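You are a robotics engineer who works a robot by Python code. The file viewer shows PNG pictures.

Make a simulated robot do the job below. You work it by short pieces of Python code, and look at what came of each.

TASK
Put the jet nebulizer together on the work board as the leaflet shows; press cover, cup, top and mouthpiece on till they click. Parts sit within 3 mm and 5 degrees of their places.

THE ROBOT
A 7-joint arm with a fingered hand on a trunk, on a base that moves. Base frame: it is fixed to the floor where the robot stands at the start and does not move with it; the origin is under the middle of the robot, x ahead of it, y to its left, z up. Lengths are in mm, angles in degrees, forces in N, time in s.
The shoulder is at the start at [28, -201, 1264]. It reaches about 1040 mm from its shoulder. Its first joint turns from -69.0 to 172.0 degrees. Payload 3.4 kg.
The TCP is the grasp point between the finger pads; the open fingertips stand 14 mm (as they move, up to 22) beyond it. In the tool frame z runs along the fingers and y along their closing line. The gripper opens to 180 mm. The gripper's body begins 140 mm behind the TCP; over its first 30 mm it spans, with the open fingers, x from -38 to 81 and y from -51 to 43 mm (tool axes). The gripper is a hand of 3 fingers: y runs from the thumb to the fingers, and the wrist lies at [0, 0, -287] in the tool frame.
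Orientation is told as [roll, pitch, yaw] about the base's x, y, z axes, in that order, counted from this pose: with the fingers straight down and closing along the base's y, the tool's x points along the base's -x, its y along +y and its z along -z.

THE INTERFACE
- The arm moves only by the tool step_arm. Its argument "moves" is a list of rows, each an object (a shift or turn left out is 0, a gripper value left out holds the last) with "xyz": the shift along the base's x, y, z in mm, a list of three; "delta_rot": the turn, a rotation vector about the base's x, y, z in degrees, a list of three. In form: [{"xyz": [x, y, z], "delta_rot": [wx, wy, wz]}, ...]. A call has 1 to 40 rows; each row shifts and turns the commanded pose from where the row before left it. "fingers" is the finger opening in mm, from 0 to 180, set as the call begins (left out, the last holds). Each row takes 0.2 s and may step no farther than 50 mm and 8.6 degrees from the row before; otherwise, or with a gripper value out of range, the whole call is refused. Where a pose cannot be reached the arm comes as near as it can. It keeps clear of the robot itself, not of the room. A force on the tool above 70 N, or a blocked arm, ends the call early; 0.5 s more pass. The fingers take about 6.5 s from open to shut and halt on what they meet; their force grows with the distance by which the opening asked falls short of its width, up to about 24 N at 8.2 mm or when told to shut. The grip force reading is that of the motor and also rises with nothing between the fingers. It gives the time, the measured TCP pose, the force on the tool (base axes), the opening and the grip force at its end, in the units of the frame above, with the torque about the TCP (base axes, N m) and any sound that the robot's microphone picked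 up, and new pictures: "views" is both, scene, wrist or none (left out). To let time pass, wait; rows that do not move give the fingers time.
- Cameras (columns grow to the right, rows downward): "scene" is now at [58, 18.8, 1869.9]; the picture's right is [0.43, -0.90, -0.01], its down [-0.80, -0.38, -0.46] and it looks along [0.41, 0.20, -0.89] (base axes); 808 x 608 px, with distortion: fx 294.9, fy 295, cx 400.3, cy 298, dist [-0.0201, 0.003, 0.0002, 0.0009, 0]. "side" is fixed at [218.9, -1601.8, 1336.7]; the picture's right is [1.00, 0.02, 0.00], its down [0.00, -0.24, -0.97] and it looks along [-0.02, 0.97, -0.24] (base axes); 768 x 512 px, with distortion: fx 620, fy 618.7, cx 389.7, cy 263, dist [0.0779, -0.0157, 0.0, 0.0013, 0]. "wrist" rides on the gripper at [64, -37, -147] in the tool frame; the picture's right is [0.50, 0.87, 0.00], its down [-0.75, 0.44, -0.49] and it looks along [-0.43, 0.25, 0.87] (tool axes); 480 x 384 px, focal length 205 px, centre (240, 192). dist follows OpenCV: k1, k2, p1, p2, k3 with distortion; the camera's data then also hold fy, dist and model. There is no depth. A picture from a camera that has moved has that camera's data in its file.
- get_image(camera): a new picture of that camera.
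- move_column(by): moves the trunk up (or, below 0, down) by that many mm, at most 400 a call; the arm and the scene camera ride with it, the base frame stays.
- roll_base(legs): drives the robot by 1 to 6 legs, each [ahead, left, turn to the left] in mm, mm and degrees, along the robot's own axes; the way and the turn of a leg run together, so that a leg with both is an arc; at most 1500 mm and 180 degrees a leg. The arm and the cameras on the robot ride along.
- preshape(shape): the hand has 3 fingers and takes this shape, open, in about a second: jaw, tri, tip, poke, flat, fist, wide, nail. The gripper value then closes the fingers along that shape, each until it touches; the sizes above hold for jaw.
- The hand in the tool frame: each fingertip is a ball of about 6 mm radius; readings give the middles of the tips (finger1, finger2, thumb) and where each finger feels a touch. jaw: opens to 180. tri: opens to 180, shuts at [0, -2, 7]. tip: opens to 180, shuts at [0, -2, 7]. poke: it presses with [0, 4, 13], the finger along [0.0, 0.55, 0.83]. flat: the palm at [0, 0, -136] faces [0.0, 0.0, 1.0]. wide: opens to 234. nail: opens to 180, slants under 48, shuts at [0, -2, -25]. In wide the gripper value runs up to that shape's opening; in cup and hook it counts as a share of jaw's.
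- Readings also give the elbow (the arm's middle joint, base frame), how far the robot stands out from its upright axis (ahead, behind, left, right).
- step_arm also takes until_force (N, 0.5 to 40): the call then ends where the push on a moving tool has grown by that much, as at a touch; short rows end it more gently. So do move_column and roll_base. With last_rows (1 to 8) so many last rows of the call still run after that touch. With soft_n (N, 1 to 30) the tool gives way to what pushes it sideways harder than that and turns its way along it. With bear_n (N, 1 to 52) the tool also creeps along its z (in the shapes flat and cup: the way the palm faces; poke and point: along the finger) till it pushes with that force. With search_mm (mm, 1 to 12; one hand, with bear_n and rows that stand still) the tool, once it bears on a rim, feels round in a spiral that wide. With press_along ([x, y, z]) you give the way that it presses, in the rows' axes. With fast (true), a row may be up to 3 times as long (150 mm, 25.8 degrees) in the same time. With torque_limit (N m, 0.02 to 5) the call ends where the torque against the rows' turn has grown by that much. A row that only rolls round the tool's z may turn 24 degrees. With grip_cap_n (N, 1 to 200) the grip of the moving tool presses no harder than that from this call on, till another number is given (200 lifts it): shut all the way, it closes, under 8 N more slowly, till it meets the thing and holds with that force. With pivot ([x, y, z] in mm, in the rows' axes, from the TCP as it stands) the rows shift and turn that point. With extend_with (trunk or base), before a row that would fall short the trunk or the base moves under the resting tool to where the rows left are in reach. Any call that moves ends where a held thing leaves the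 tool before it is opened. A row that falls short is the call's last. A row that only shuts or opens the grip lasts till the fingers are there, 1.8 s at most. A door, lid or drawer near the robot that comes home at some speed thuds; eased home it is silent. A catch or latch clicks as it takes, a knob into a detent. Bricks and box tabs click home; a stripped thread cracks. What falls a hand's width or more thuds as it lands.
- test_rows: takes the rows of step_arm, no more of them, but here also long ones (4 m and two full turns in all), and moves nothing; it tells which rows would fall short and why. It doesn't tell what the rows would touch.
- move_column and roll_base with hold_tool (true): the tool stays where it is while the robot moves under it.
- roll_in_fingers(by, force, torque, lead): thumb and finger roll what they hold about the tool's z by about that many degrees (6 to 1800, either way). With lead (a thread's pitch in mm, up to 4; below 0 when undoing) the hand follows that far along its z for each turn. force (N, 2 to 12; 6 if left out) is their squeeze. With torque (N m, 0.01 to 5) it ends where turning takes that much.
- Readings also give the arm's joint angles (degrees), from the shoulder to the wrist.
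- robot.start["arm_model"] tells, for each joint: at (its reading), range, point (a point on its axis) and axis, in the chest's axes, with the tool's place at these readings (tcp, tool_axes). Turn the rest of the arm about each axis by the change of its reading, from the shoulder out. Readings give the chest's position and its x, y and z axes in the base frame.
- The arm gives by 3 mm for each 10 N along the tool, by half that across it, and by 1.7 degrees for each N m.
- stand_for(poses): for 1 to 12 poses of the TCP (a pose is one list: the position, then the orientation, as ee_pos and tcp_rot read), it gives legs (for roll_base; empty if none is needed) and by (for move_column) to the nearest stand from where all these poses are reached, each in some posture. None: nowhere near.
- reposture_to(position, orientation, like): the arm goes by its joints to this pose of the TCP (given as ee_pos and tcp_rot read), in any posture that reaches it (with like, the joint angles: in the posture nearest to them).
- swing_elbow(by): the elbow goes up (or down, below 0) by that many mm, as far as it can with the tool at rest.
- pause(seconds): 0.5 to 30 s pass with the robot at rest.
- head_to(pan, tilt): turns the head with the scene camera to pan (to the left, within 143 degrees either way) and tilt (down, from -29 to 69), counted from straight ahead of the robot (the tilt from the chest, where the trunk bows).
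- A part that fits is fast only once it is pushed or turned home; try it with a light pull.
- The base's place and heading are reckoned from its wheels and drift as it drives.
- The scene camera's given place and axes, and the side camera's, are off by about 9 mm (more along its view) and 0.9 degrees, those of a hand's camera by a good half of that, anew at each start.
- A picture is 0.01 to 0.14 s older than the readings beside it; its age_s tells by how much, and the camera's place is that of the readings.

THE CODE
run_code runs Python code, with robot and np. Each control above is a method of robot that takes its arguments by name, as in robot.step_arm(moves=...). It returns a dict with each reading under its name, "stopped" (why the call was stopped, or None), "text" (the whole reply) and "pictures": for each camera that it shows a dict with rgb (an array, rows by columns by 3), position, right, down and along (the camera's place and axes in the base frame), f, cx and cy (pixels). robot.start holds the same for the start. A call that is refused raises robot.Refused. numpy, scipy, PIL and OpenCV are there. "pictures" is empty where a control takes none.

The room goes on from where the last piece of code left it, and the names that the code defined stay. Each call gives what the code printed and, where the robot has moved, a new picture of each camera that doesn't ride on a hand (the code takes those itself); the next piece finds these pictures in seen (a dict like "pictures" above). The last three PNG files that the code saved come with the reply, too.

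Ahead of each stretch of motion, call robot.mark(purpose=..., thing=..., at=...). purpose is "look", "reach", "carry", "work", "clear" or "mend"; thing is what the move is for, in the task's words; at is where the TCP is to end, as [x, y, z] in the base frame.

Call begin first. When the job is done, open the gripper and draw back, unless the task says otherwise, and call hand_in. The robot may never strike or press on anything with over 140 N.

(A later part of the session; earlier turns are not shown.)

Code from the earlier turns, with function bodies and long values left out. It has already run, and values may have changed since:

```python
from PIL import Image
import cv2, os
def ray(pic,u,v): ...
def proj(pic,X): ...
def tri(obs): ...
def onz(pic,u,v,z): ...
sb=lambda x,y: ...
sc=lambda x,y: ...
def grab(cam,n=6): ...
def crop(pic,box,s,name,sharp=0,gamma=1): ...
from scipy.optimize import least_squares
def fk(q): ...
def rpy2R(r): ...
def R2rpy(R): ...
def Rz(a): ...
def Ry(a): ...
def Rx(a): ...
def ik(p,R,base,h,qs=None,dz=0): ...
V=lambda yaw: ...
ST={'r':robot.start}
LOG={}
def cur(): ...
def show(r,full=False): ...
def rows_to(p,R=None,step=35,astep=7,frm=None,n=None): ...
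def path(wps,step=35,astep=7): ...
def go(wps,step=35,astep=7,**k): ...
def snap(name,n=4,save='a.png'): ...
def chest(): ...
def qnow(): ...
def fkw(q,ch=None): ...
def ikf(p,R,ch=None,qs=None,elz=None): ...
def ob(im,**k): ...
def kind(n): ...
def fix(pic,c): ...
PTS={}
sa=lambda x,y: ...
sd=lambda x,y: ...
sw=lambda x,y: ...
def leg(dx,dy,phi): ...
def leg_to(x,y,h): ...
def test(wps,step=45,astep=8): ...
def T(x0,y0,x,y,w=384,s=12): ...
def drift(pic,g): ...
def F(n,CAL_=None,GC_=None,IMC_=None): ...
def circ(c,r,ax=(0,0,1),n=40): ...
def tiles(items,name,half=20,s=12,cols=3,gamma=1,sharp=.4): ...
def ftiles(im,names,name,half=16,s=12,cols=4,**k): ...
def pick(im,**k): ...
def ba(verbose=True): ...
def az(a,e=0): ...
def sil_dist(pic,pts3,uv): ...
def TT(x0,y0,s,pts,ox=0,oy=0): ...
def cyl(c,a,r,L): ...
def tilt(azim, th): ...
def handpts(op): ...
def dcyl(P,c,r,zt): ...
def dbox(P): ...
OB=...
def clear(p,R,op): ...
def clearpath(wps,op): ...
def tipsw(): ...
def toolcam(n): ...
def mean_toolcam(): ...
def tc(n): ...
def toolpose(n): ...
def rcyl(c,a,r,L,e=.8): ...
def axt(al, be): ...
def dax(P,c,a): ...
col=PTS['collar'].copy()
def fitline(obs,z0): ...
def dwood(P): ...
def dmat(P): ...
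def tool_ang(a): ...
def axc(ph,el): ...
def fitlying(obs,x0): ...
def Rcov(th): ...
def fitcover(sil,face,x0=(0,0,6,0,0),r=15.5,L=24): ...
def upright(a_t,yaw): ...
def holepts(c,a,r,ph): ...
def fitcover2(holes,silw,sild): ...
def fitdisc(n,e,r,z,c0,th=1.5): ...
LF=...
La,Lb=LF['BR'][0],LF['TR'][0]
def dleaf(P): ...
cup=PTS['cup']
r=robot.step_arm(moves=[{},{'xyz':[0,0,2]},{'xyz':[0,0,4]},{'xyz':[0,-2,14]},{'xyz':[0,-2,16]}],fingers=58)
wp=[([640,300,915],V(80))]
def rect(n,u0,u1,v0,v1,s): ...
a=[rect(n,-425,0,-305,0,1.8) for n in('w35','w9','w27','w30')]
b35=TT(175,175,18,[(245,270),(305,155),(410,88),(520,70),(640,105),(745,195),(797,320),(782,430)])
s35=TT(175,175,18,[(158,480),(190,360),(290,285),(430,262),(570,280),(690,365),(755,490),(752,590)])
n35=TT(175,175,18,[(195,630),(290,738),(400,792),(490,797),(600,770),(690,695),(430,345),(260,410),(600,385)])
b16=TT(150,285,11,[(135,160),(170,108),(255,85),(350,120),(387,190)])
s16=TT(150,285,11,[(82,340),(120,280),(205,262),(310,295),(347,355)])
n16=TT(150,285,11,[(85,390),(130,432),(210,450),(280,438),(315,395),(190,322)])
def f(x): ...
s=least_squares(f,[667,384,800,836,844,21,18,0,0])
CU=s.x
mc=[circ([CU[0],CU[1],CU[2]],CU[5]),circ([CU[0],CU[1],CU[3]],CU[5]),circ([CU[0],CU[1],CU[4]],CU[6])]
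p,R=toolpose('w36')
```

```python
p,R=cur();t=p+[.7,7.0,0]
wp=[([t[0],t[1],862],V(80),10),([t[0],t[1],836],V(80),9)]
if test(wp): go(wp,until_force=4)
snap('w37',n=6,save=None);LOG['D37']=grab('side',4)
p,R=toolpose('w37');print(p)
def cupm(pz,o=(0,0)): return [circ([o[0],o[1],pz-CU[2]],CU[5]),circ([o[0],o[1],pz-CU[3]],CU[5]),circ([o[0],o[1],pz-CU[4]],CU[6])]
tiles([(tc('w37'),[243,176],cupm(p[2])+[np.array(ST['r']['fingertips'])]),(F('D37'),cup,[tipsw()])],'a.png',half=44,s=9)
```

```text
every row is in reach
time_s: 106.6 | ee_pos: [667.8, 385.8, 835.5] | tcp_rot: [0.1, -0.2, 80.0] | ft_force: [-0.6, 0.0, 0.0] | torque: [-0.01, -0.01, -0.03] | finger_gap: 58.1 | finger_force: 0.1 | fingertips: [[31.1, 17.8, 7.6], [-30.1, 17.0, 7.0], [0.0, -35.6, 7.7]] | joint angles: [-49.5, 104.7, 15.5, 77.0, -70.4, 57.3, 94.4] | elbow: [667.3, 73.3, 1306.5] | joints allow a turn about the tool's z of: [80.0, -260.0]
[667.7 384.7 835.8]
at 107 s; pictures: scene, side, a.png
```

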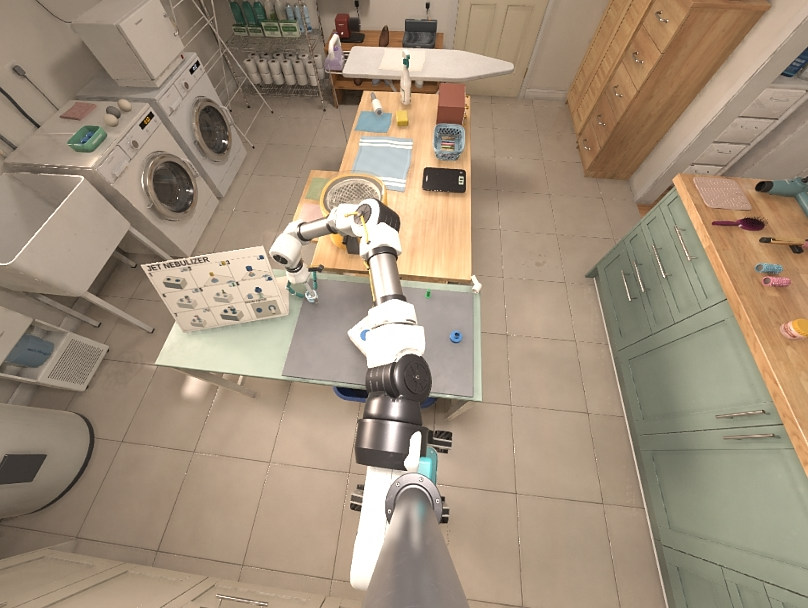

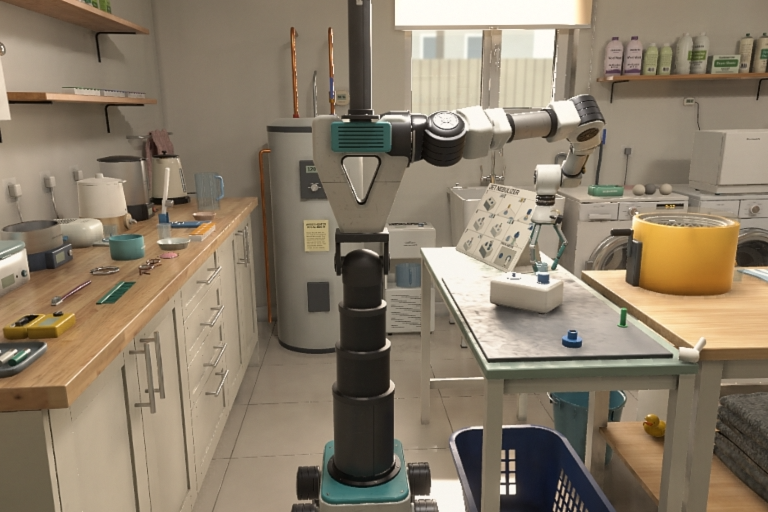

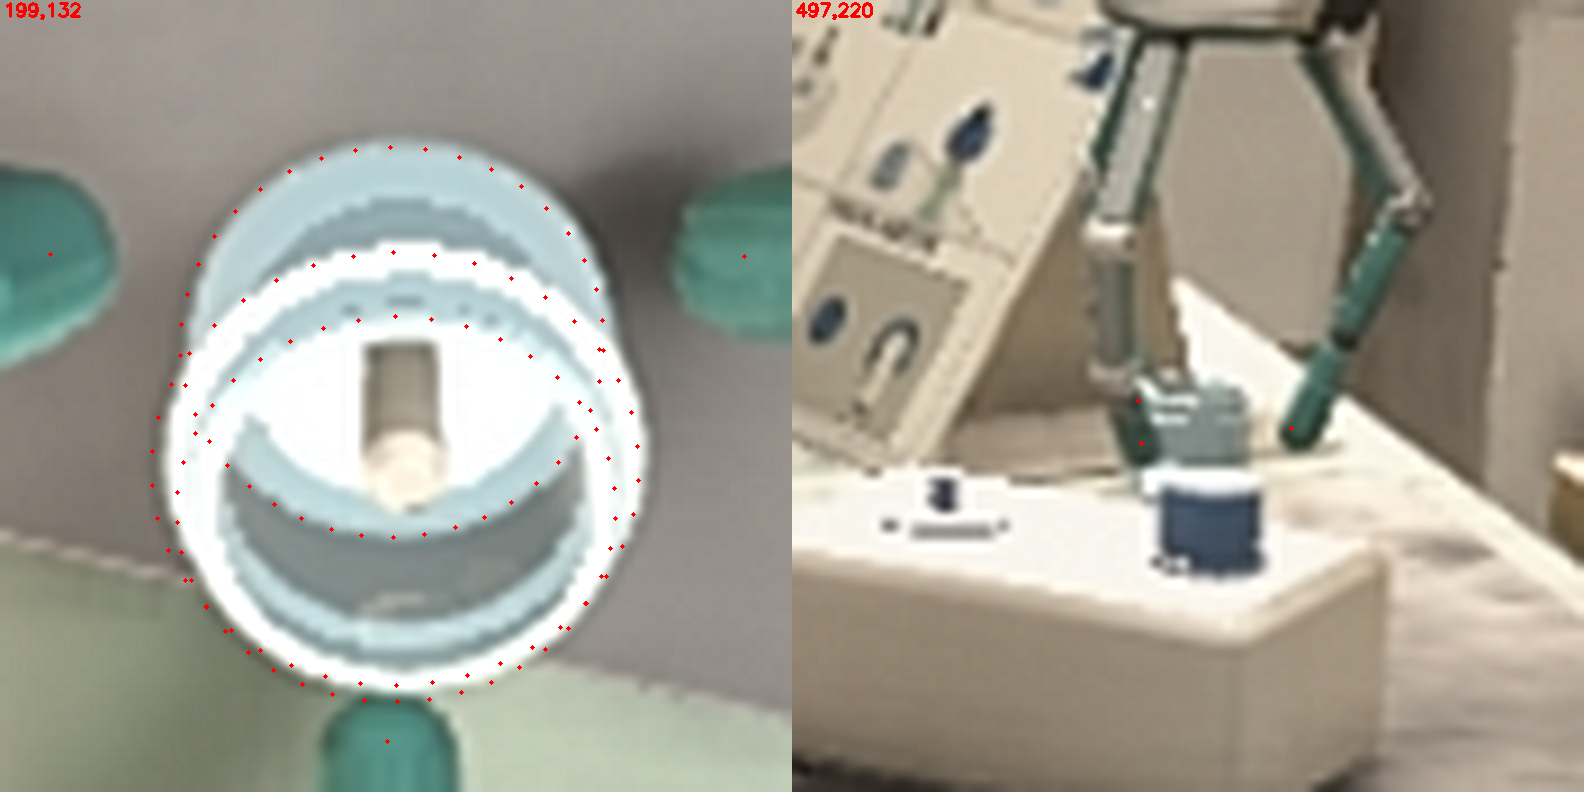

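```python
r=robot.step_arm(moves=[{'xyz':[-.6,-1.1,0]}]+[{}]*6,fingers=39,grip_cap_n=12);show(r)
snap('w38',n=8,save=None)
p,R=toolpose('w38');print(p);pz_cup=(p[2]+cur()[0][2])/2
tiles([(tc('w38'),[243,178],cupm(pz_cup)+[np.array(ST['r']['fingertips'])])],'a.png',half=40,s=12)
sp=PTS['spig'].copy();hc=pz_cup-791.8;print(hc,sp)
for yaw in (80,100):
    wp=[(cur()[0]+[0,0,15],None,8),([640,320,925],None,35),([sp[0],sp[1],884+hc+12],V(yaw),35)]
    test(wp+[([sp[0],sp[1],866+hc],None)])
```

```text
time_s: 108.4 | ee_pos: [665.5, 383.5, 834.8] | tcp_rot: [0.1, -0.2, 80.0] | ft_force: [-0.7, -0.1, 0.8] | mean force: [0.11, 0.08, 0.05] | torque: [0.02, 0.0, 0.0] | finger_gap: 40.7 | finger_force: 5.5 | fingertips: [[22.9, 13.3, 6.5], [-21.9, 13.2, 7.2], [0.1, -24.8, 6.3]] | touch: [[18.8, 9.3, 6.9], [-18.3, 10.8, 7.4], [1.2, -20.8, 5.8]] | joint angles: [-49.1, 104.5, 15.3, 77.4, -70.8, 57.3, 94.7] | elbow: [665.9, 73.4, 1306.9] | joints allow a turn about the tool's z of: [80.0, -260.0]
[667.1 384.8 835.6]
43.39159590979227 [531.3 112.3 884. ]
every row is in reach
every row is in reach
at 108 s; pictures: scene, side, a.png
```

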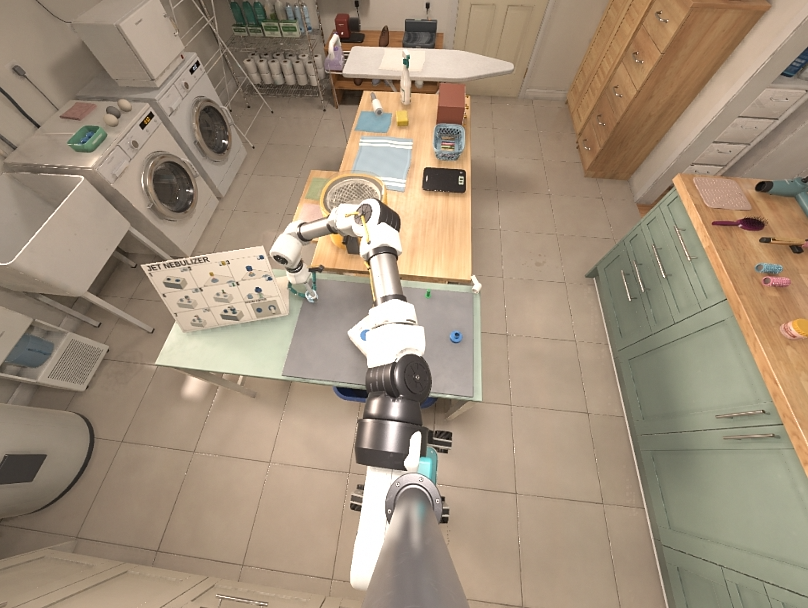

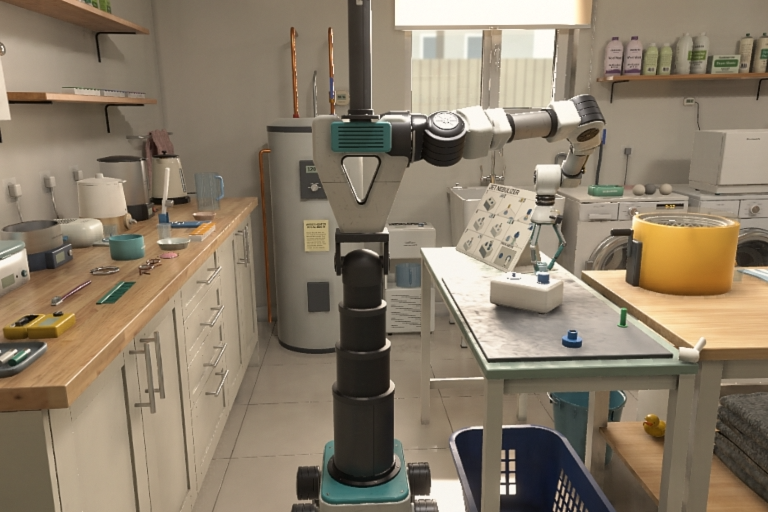

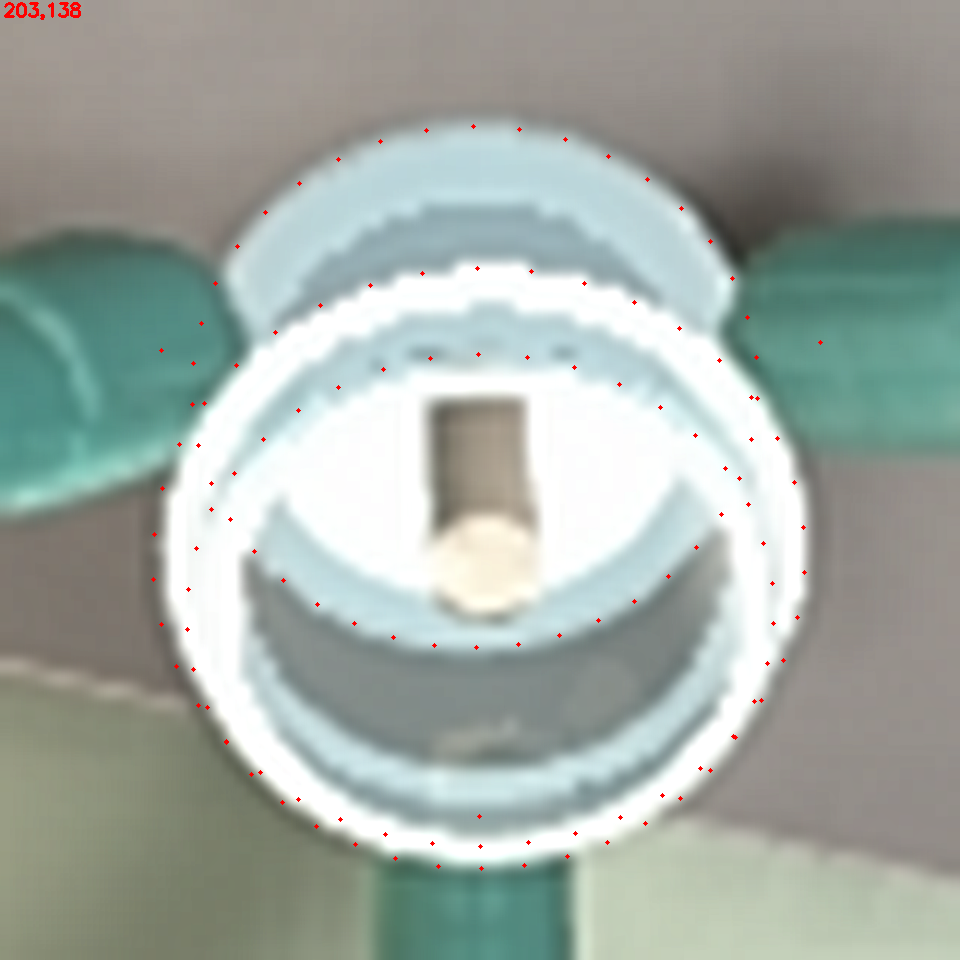

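```python
robot.mark(purpose='carry',thing='cup',at=[sp[0],sp[1],869+hc])
wp=[(cur()[0]+[0,0,15],None,8),([640,320,925],None,35),([sp[0]+8,sp[1]+22,884+hc+12],V(85),35)]
go(wp,fingers=36,grip_cap_n=13)
snap('w39',n=8,save='b.png');LOG['D39']=grab('side',6)
p,R=toolpose('w39');print(p)
tiles([(tc('w39'),[246,160],cupm(pz_cup))],'a.png',half=56,s=10)
tiles([(F('D39'),sp+[0,0,30],[tipsw(),circ(sp,5),circ(p-[0,0,hc],13)])],'c.png',half=25,s=16)
```

```text
time_s: 111.5 | ee_pos: [539.8, 133.6, 939.3] | tcp_rot: [0.2, 0.0, 84.8] | ft_force: [0.5, -0.5, -0.8] | torque: [0.0, 0.02, 0.0] | finger_gap: 39.6 | finger_force: 12.3 | fingertips: [[22.3, 12.3, 7.6], [-20.8, 13.2, 6.5], [0.1, -23.4, 6.3]] | touch: [[18.5, 10.7, 7.3], [-17.7, 11.4, 6.8], [-0.2, -21.8, 6.5]] | joint angles: [-47.6, 50.9, 63.2, 132.4, -104.4, 111.2, 106.3] | elbow: [632.9, -190.2, 1111.4] | joints allow a turn about the tool's z of: [60.0, -280.0]
[541.  133.5 941.9]
at 111 s; pictures: scene, side, b.png, a.png, c.png
```

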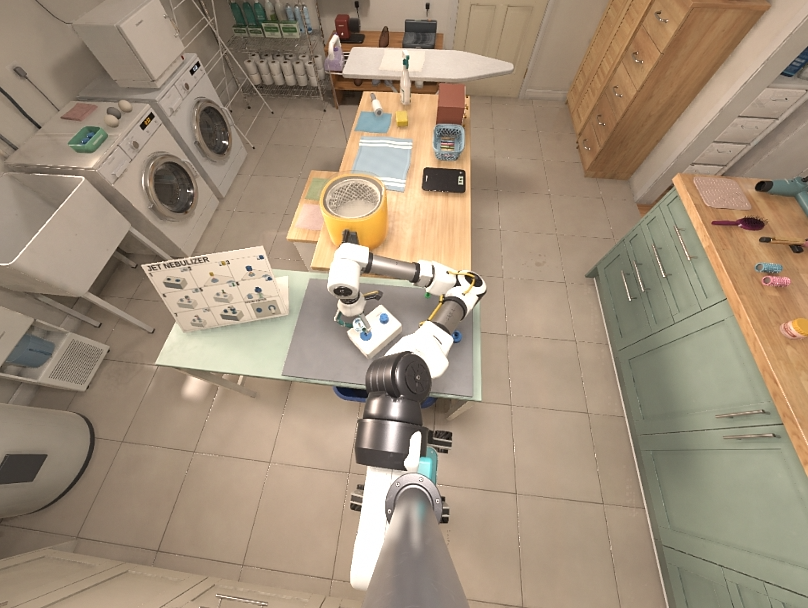

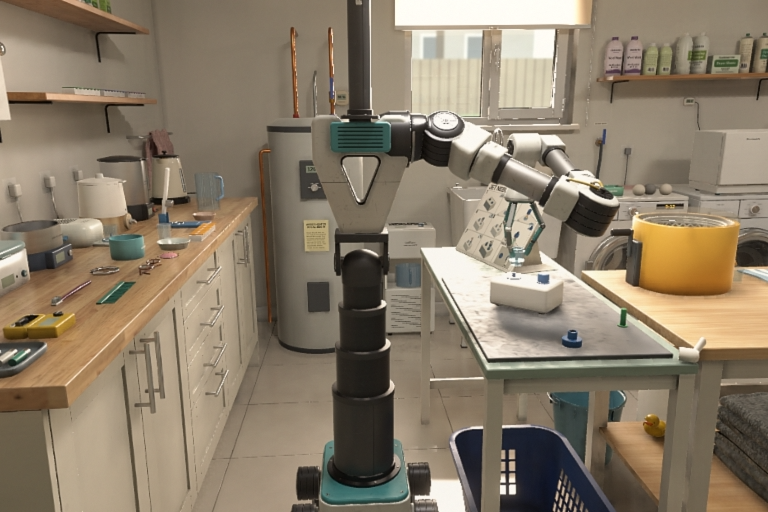

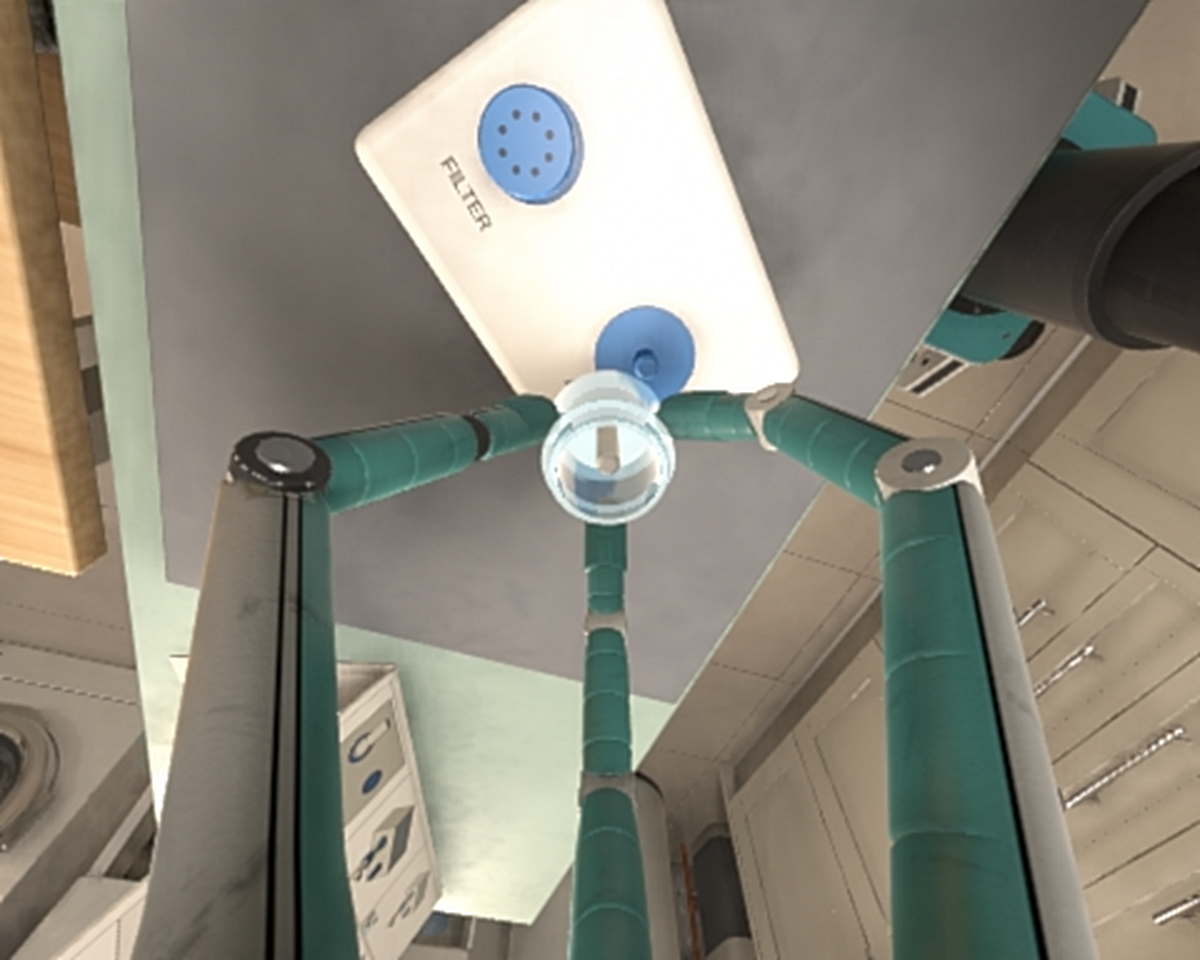

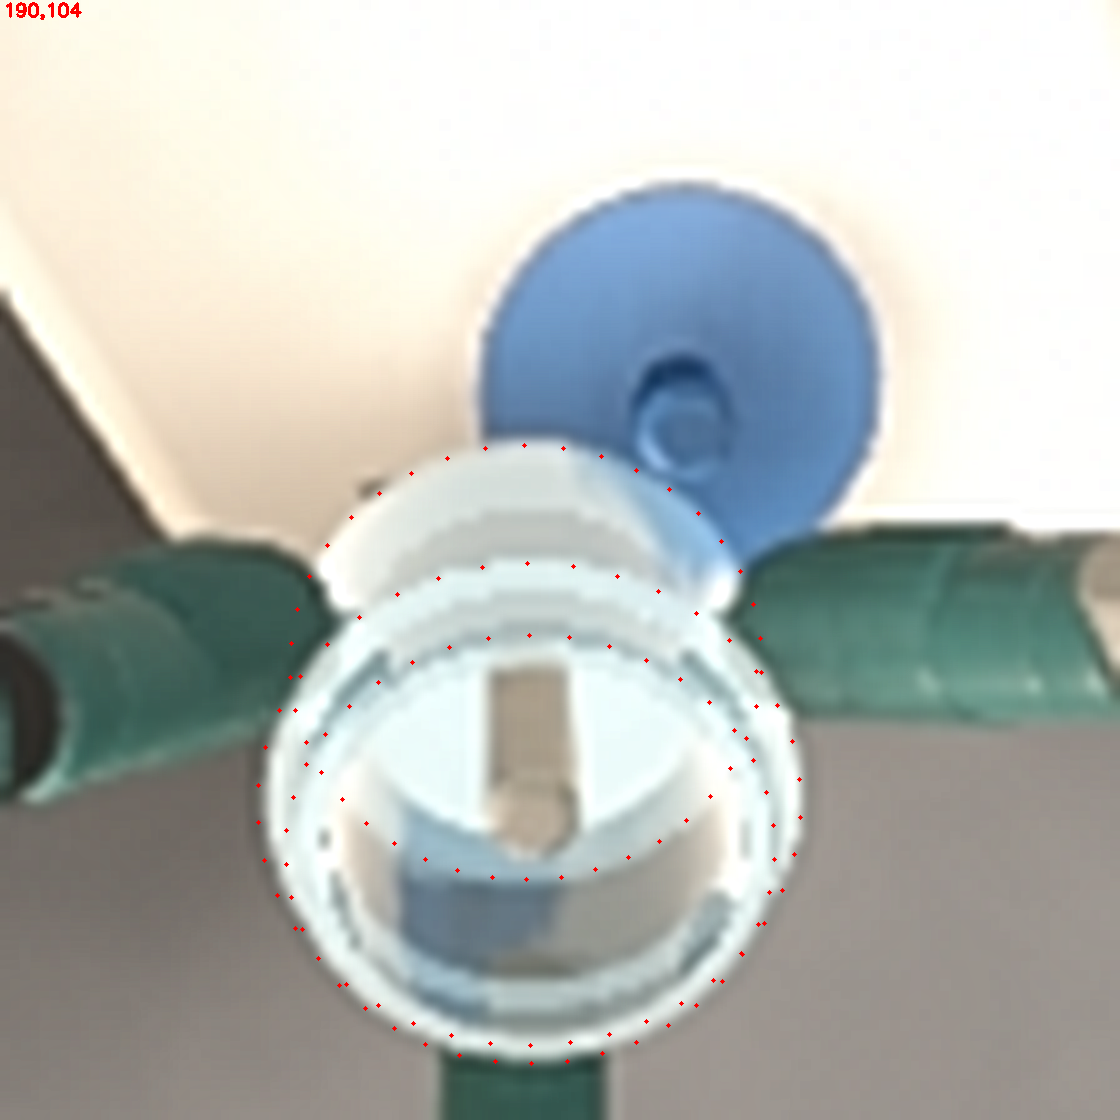

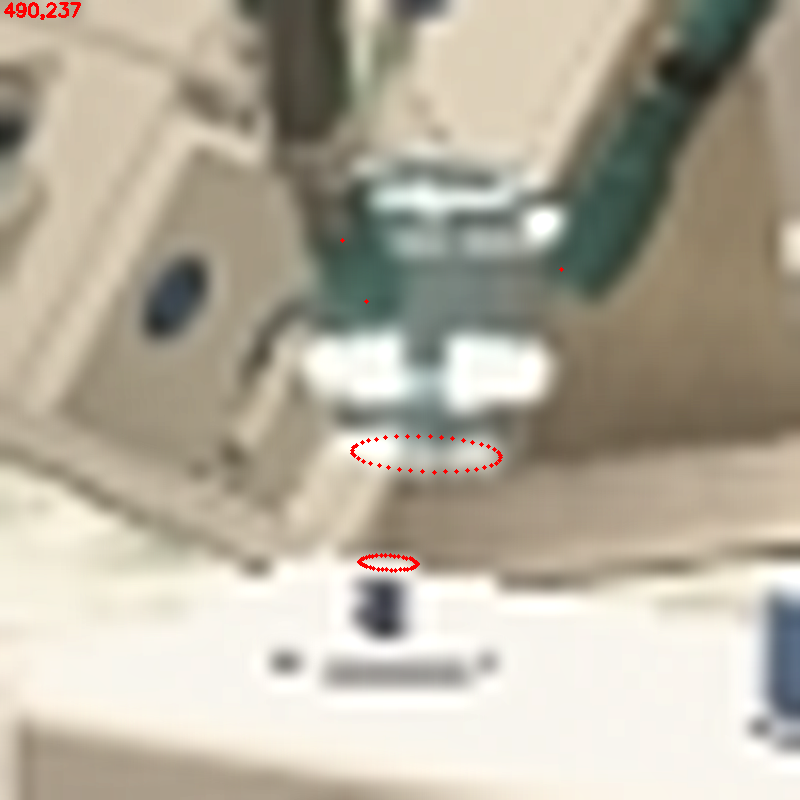

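```python
e=TT(190,104,10,[(480,410),(490,325),(545,235),(620,192),(690,181),(780,207),(850,275),(882,370),(868,460),(830,515)])
dd=fitdisc('w39',e,22.5,868.8,sp);Rdisc=dd[2]
print(onz(F('w39'),190+68.4,104+42.8,883))
p,R=toolpose('w39');co=np.array([.4,.15,hc])
dl=np.array([dd[0],dd[1],0])-(p+R@co);dl[2]=-8;print(dl)
r=robot.step_arm(moves=[{'xyz':(dl/2).tolist()}]*2);show(r)
snap('w40',n=8,save=None);LOG['D40']=grab('side',6)
p,R=toolpose('w40');print(p);pz=(p[2]+cur()[0][2])/2
tiles([(tc('w40'),[243,160],cupm(pz_cup,co)+[circ([co[0],co[1],pz-868.3],Rdisc)])],'a.png',half=52,s=10)
```

```text
disc [530.4 115.   22.2] [-1.1 -0.8  1.1  0.7  0.6 -0.7 -1.4 -0.4  1.   0.2 -1.1]
[531.3 114.6 883. ]
[-10.3 -18.2  -8. ]
time_s: 113.2 | ee_pos: [530.6, 116.9, 932.3] | tcp_rot: [0.1, 0.2, 84.7] | ft_force: [-1.0, -1.0, 0.3] | torque: [0.01, 0.03, 0.02] | finger_gap: 39.6 | finger_force: 11.1 | fingertips: [[22.3, 12.3, 7.6], [-20.8, 13.2, 6.5], [0.1, -23.4, 6.3]] | touch: [[19.3, 12.1, 7.9], [-17.5, 10.0, 7.1], [-0.1, -20.5, 6.4]] | joint angles: [-49.4, 48.2, 63.3, 135.3, -105.3, 110.7, 106.5] | elbow: [623.0, -203.8, 1104.0] | joints allow a turn about the tool's z of: [70.0, -280.0]
[531.4 115.3 933.8]
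at 113 s; pictures: scene, side, a.png
```

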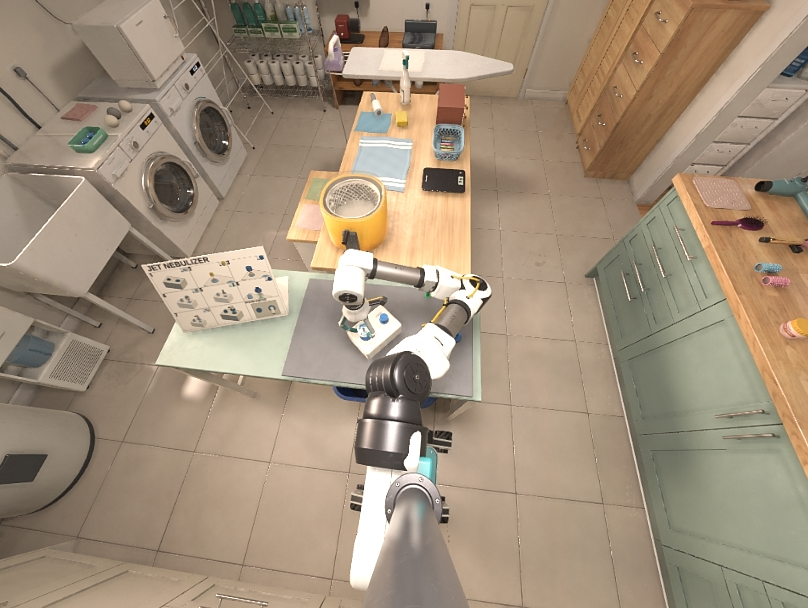

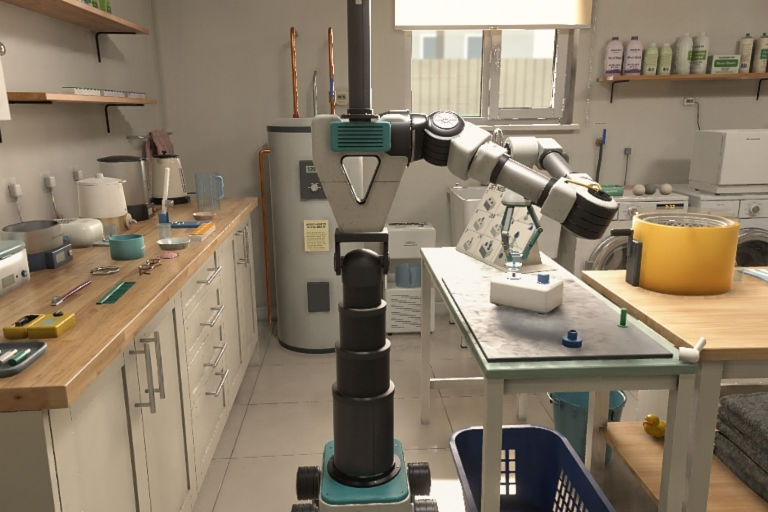

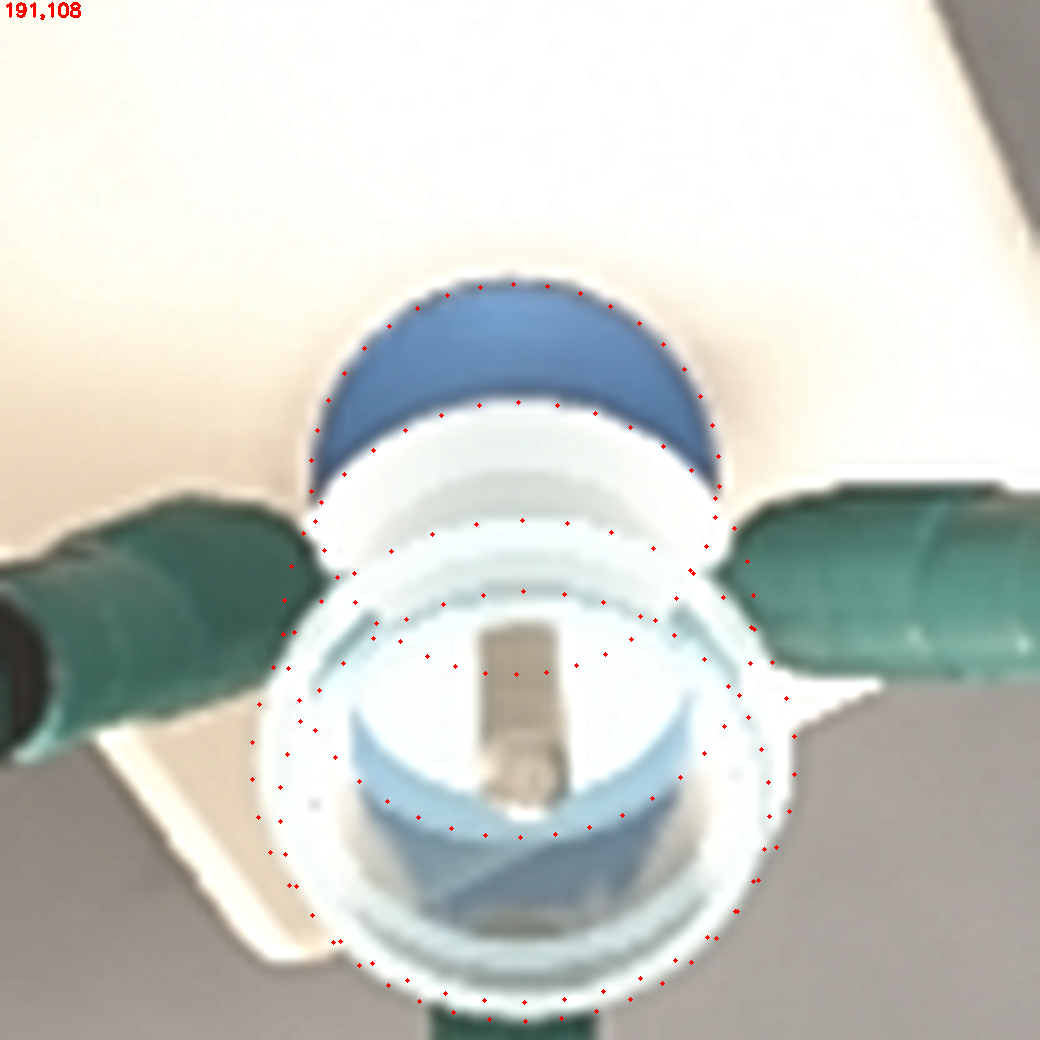

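```python
robot.mark(purpose='work',thing='cup',at=[531,116,912])
r=robot.step_arm(moves=[{'xyz':[0,0,-3]}]+[{'xyz':[0,0,-1.5]}]*16,until_force=6);show(r)
snap('w41',n=6,save=None);LOG['D41']=grab('side',6)
p,R=toolpose('w41');print(p);pz=(p[2]+cur()[0][2])/2
tiles([(tc('w41'),[243,170],cupm(pz_cup,co)+[circ([co[0],co[1],pz-868.3],Rdisc)]),(F('D41'),sp+[0,0,20])],'a.png',half=44,s=9)
```

```text
time_s: 117.0 | ee_pos: [531.0, 116.4, 912.0] | tcp_rot: [0.1, 0.2, 84.7] | ft_force: [-0.8, -1.1, 2.0] | torque: [-0.03, 0.0, -0.01] | finger_gap: 39.6 | finger_force: 12.7 | fingertips: [[22.5, 13.2, 6.9], [-20.8, 13.2, 6.5], [0.1, -25.1, 7.6]] | touch: [[20.4, 9.9, 6.3], [-17.4, 9.6, 7.1], [0.9, -21.3, 7.4]] | joint angles: [-49.9, 46.7, 60.4, 134.6, -108.4, 108.2, 105.0] | elbow: [619.3, -215.1, 1098.7] | joints allow a turn about the tool's z of: [70.0, -280.0] | heard: snap | stopped in row 16: the force on the tool changed by as much as was asked; the commanded pose now lies on the row's line, as far along as the tool got
[531.5 114.9 912.4]
at 117 s; pictures: scene, side, a.png
```

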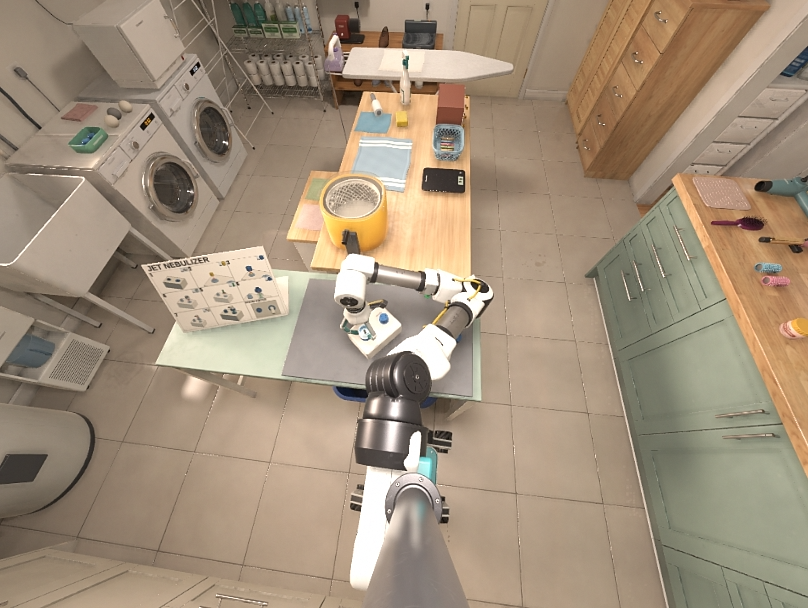

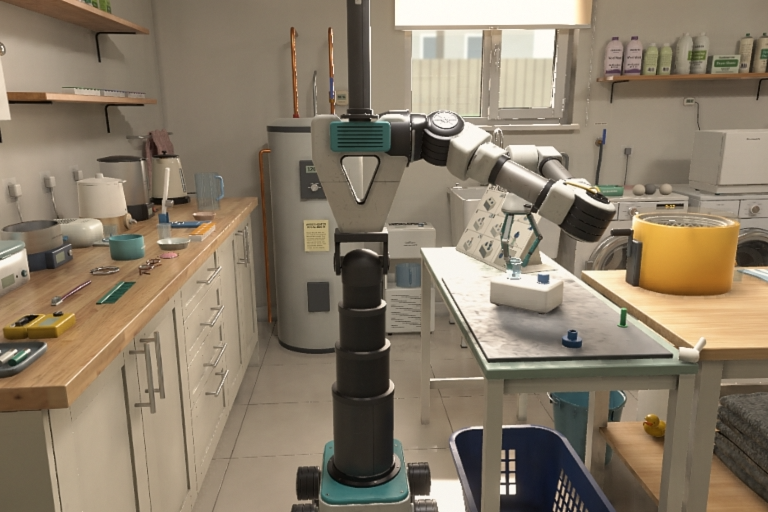

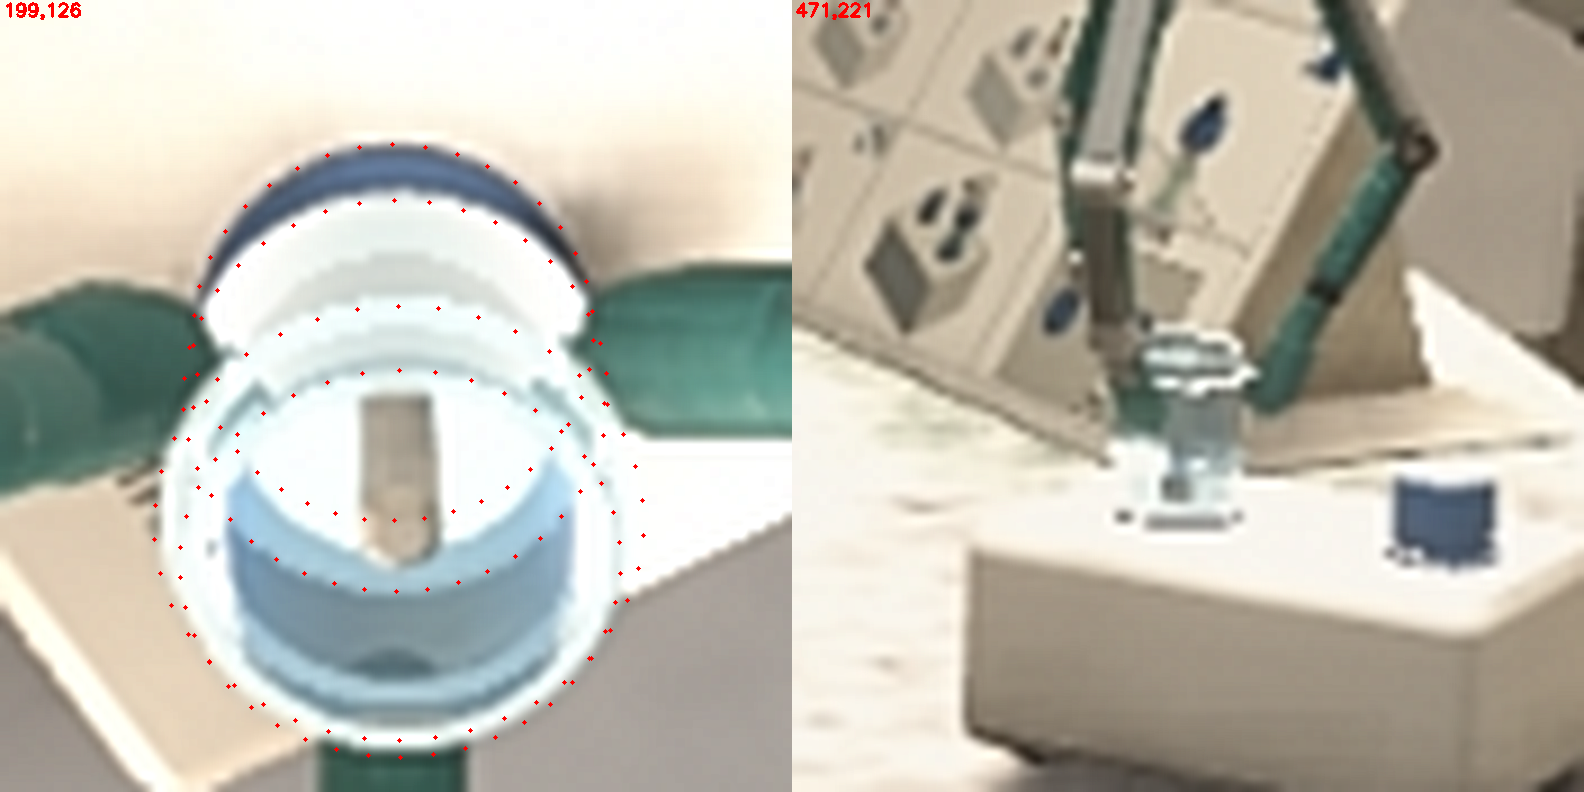

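```python
r=robot.step_arm(moves=[{'xyz':[0,0,1]}]*5,until_force=4.5);show(r)
if r['stopped'] and 'heard' not in r['text']:
    robot.mark(purpose='clear',thing='cup',at=[531,116,975])
    r=robot.step_arm(moves=[{}],fingers=54);show(r)
    snap('w42',n=6,save=None)
    r=robot.move_column(by=60);show(r,True)
    snap('w43',n=6,save=None);LOG['D43']=grab('side',6)
    tiles([(F('w42'),[243,170]),(F('w43'),sp+[0,0,20]),(F('D43'),sp+[0,0,20])],'a.png',half=36,s=7)
```

```text
time_s: 118.5 | ee_pos: [531.5, 116.3, 912.4] | tcp_rot: [0.2, 0.2, 84.8] | ft_force: [-1.2, -1.4, -2.3] | torque: [0.0, 0.01, -0.01] | finger_gap: 39.6 | finger_force: 11.5 | fingertips: [[22.2, 12.5, 7.2], [-20.7, 12.9, 6.7], [-0.7, -24.4, 6.6]] | touch: [[20.2, 10.8, 6.7], [-18.4, 11.1, 6.7], [0.7, -20.8, 6.5]] | joint angles: [-49.9, 46.5, 60.6, 134.7, -108.4, 108.2, 104.9] | elbow: [619.3, -214.8, 1099.1] | joints allow a turn about the tool's z of: [70.0, -280.0] | stopped in row 5: the force on the tool changed by as much as was asked; the commanded pose now lies on the row's line, as far along as the tool got
time_s: 119.7 | ee_pos: [530.6, 116.3, 911.4] | tcp_rot: [0.1, 0.2, 84.7] | ft_force: [0.6, 1.0, -0.3] | mean force: [-0.33, -0.57, -0.19] | torque: [0.02, -0.01, -0.01] | finger_gap: 55.4 | finger_force: 0.0 | fingertips: [[29.1, 16.8, 7.3], [-28.4, 16.7, 6.8], [-0.4, -33.7, 6.7]] | joint angles: [-49.8, 46.7, 60.4, 134.6, -108.4, 108.2, 105.0] | elbow: [619.4, -213.2, 1100.2] | joints allow a turn about the tool's z of: [70.0, -280.0]
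time_s: 120.8
ee_pos: [530.3, 116.0, 971.9]
tcp_rot: [0.4, 0.0, 84.7]
ft_force: [0.7, -0.1, -0.1]
torque: [0.0, 0.0, 0.02]
finger_gap: 55.5
finger_force: 0.1
shape: jaw
fingertips: [[29.1, 16.8, 7.3], [-28.4, 16.7, 6.8], [-0.4, -33.7, 6.7]]
joint angles: [-41.7, 42.8, 57.6, 134.5, -112.3, 115.4, 101.9]
elbow: [604.5, -205.0, 1118.9]
trunk travel left (down, up): [-433.0, 110.0]
robot x, y, heading: [108.5, -101.0, 94.5]
stands out: [286.0, 275.0, 256.0, 579.0]
chest position: [114.2, -99.8, 1327.5]
chest axes: [[-0.08, 0.9968, -0.0072], [-0.9968, -0.08, 0.0054], [0.0049, 0.0076, 1.0]]
head pan, tilt: [-84.0, 61.9]
at 121 s; pictures: scene, side, a.png
```

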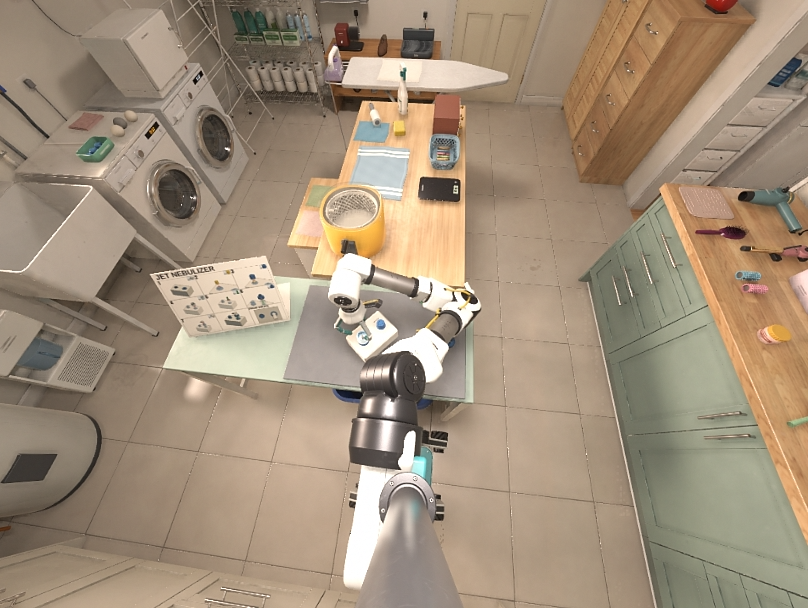

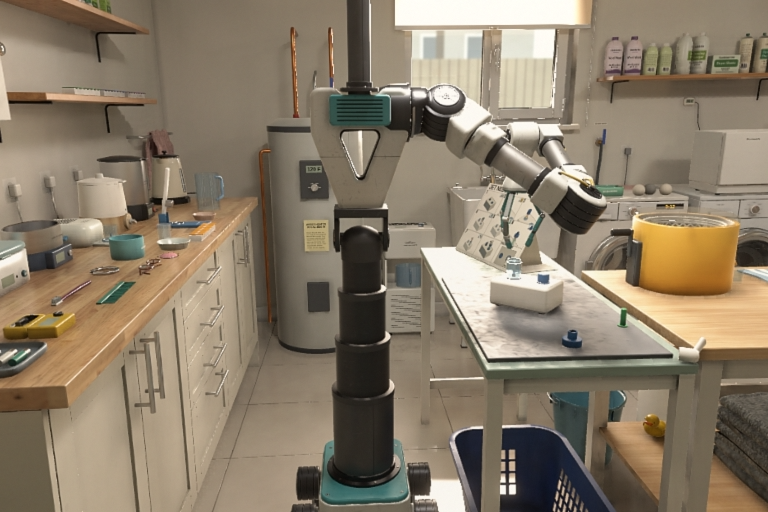

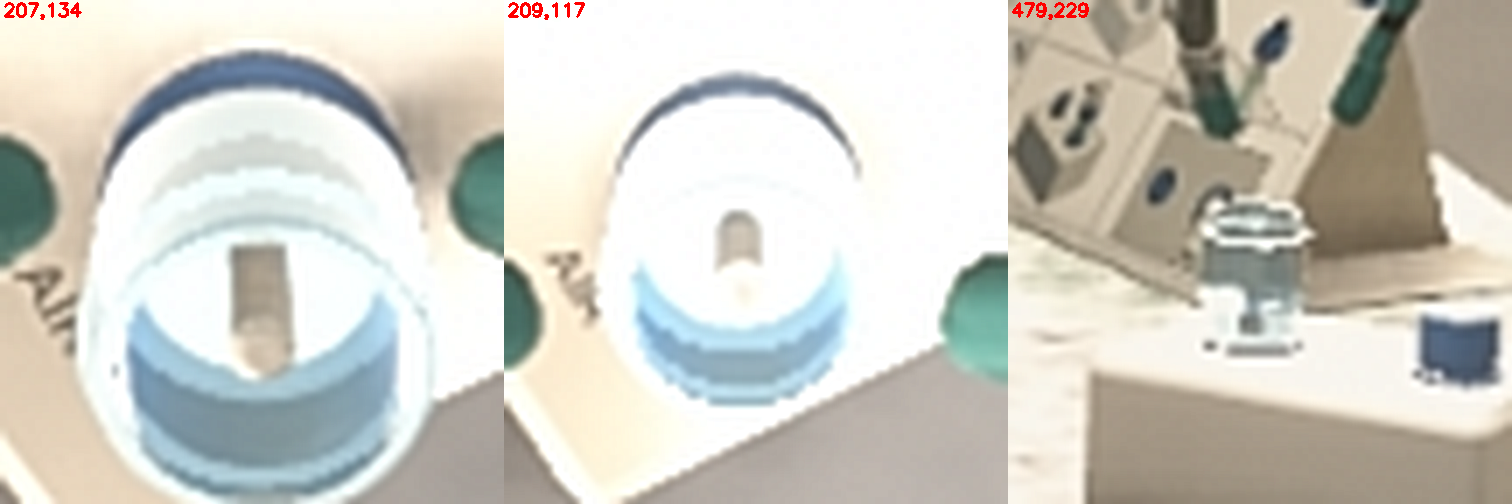

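```python
bf=PTS['baf'].copy();print(bf)
OB['cup']=lambda P:dcyl(P,[531,115.5],22,922)
robot.mark(purpose='reach',thing='baffle',at=[bf[0],bf[1],839])
wp=[([690,-10,935],V(75)),([bf[0]-2,bf[1]+1,868],V(70))]
print(clearpath(wp,55))
if test(wp+[([bf[0],bf[1],839],None)],40):
    go(wp,step=40,fingers=29)
    snap('w44',n=6,save='b.png');p,R=toolpose('w44');print(p)
    tiles([(F('w44'),bf-[0,0,20],[circ(bf,7),circ([bf[0],bf[1],794],14)])],'a.png',half=24,s=16)
```

```text
[772.9 -78.1 838.3]
{'mat': 62.0, 'comp': 62.8, 'topdisc': 142.9, 'topout': 146.8, 'baffle': 26.0, 'fryer': 271.9, 'fryhandle': 165.8, 'wood': 83.1, 'green': 72.8, 'leaf': 251.1, 'cover': 41.4, 'cup': 26.9}
every row is in reach
time_s: 124.0 | ee_pos: [771.0, -77.6, 868.6] | tcp_rot: [-0.3, -0.3, 70.0] | ft_force: [-0.1, -0.3, 0.3] | torque: [0.01, -0.01, -0.02] | finger_gap: 28.6 | finger_force: 0.0 | fingertips: [[17.6, 10.5, 7.3], [-18.2, 9.7, 7.3], [-0.4, -21.1, 7.4]] | joint angles: [-56.8, 23.5, 77.7, 99.2, -119.6, 95.7, 58.7] | elbow: [507.5, -330.2, 1138.1] | joints allow a turn about the tool's z of: [130.0, -230.0]
[772.1 -77.8 869.2]
at 124 s; pictures: scene, side, b.png, a.png
```

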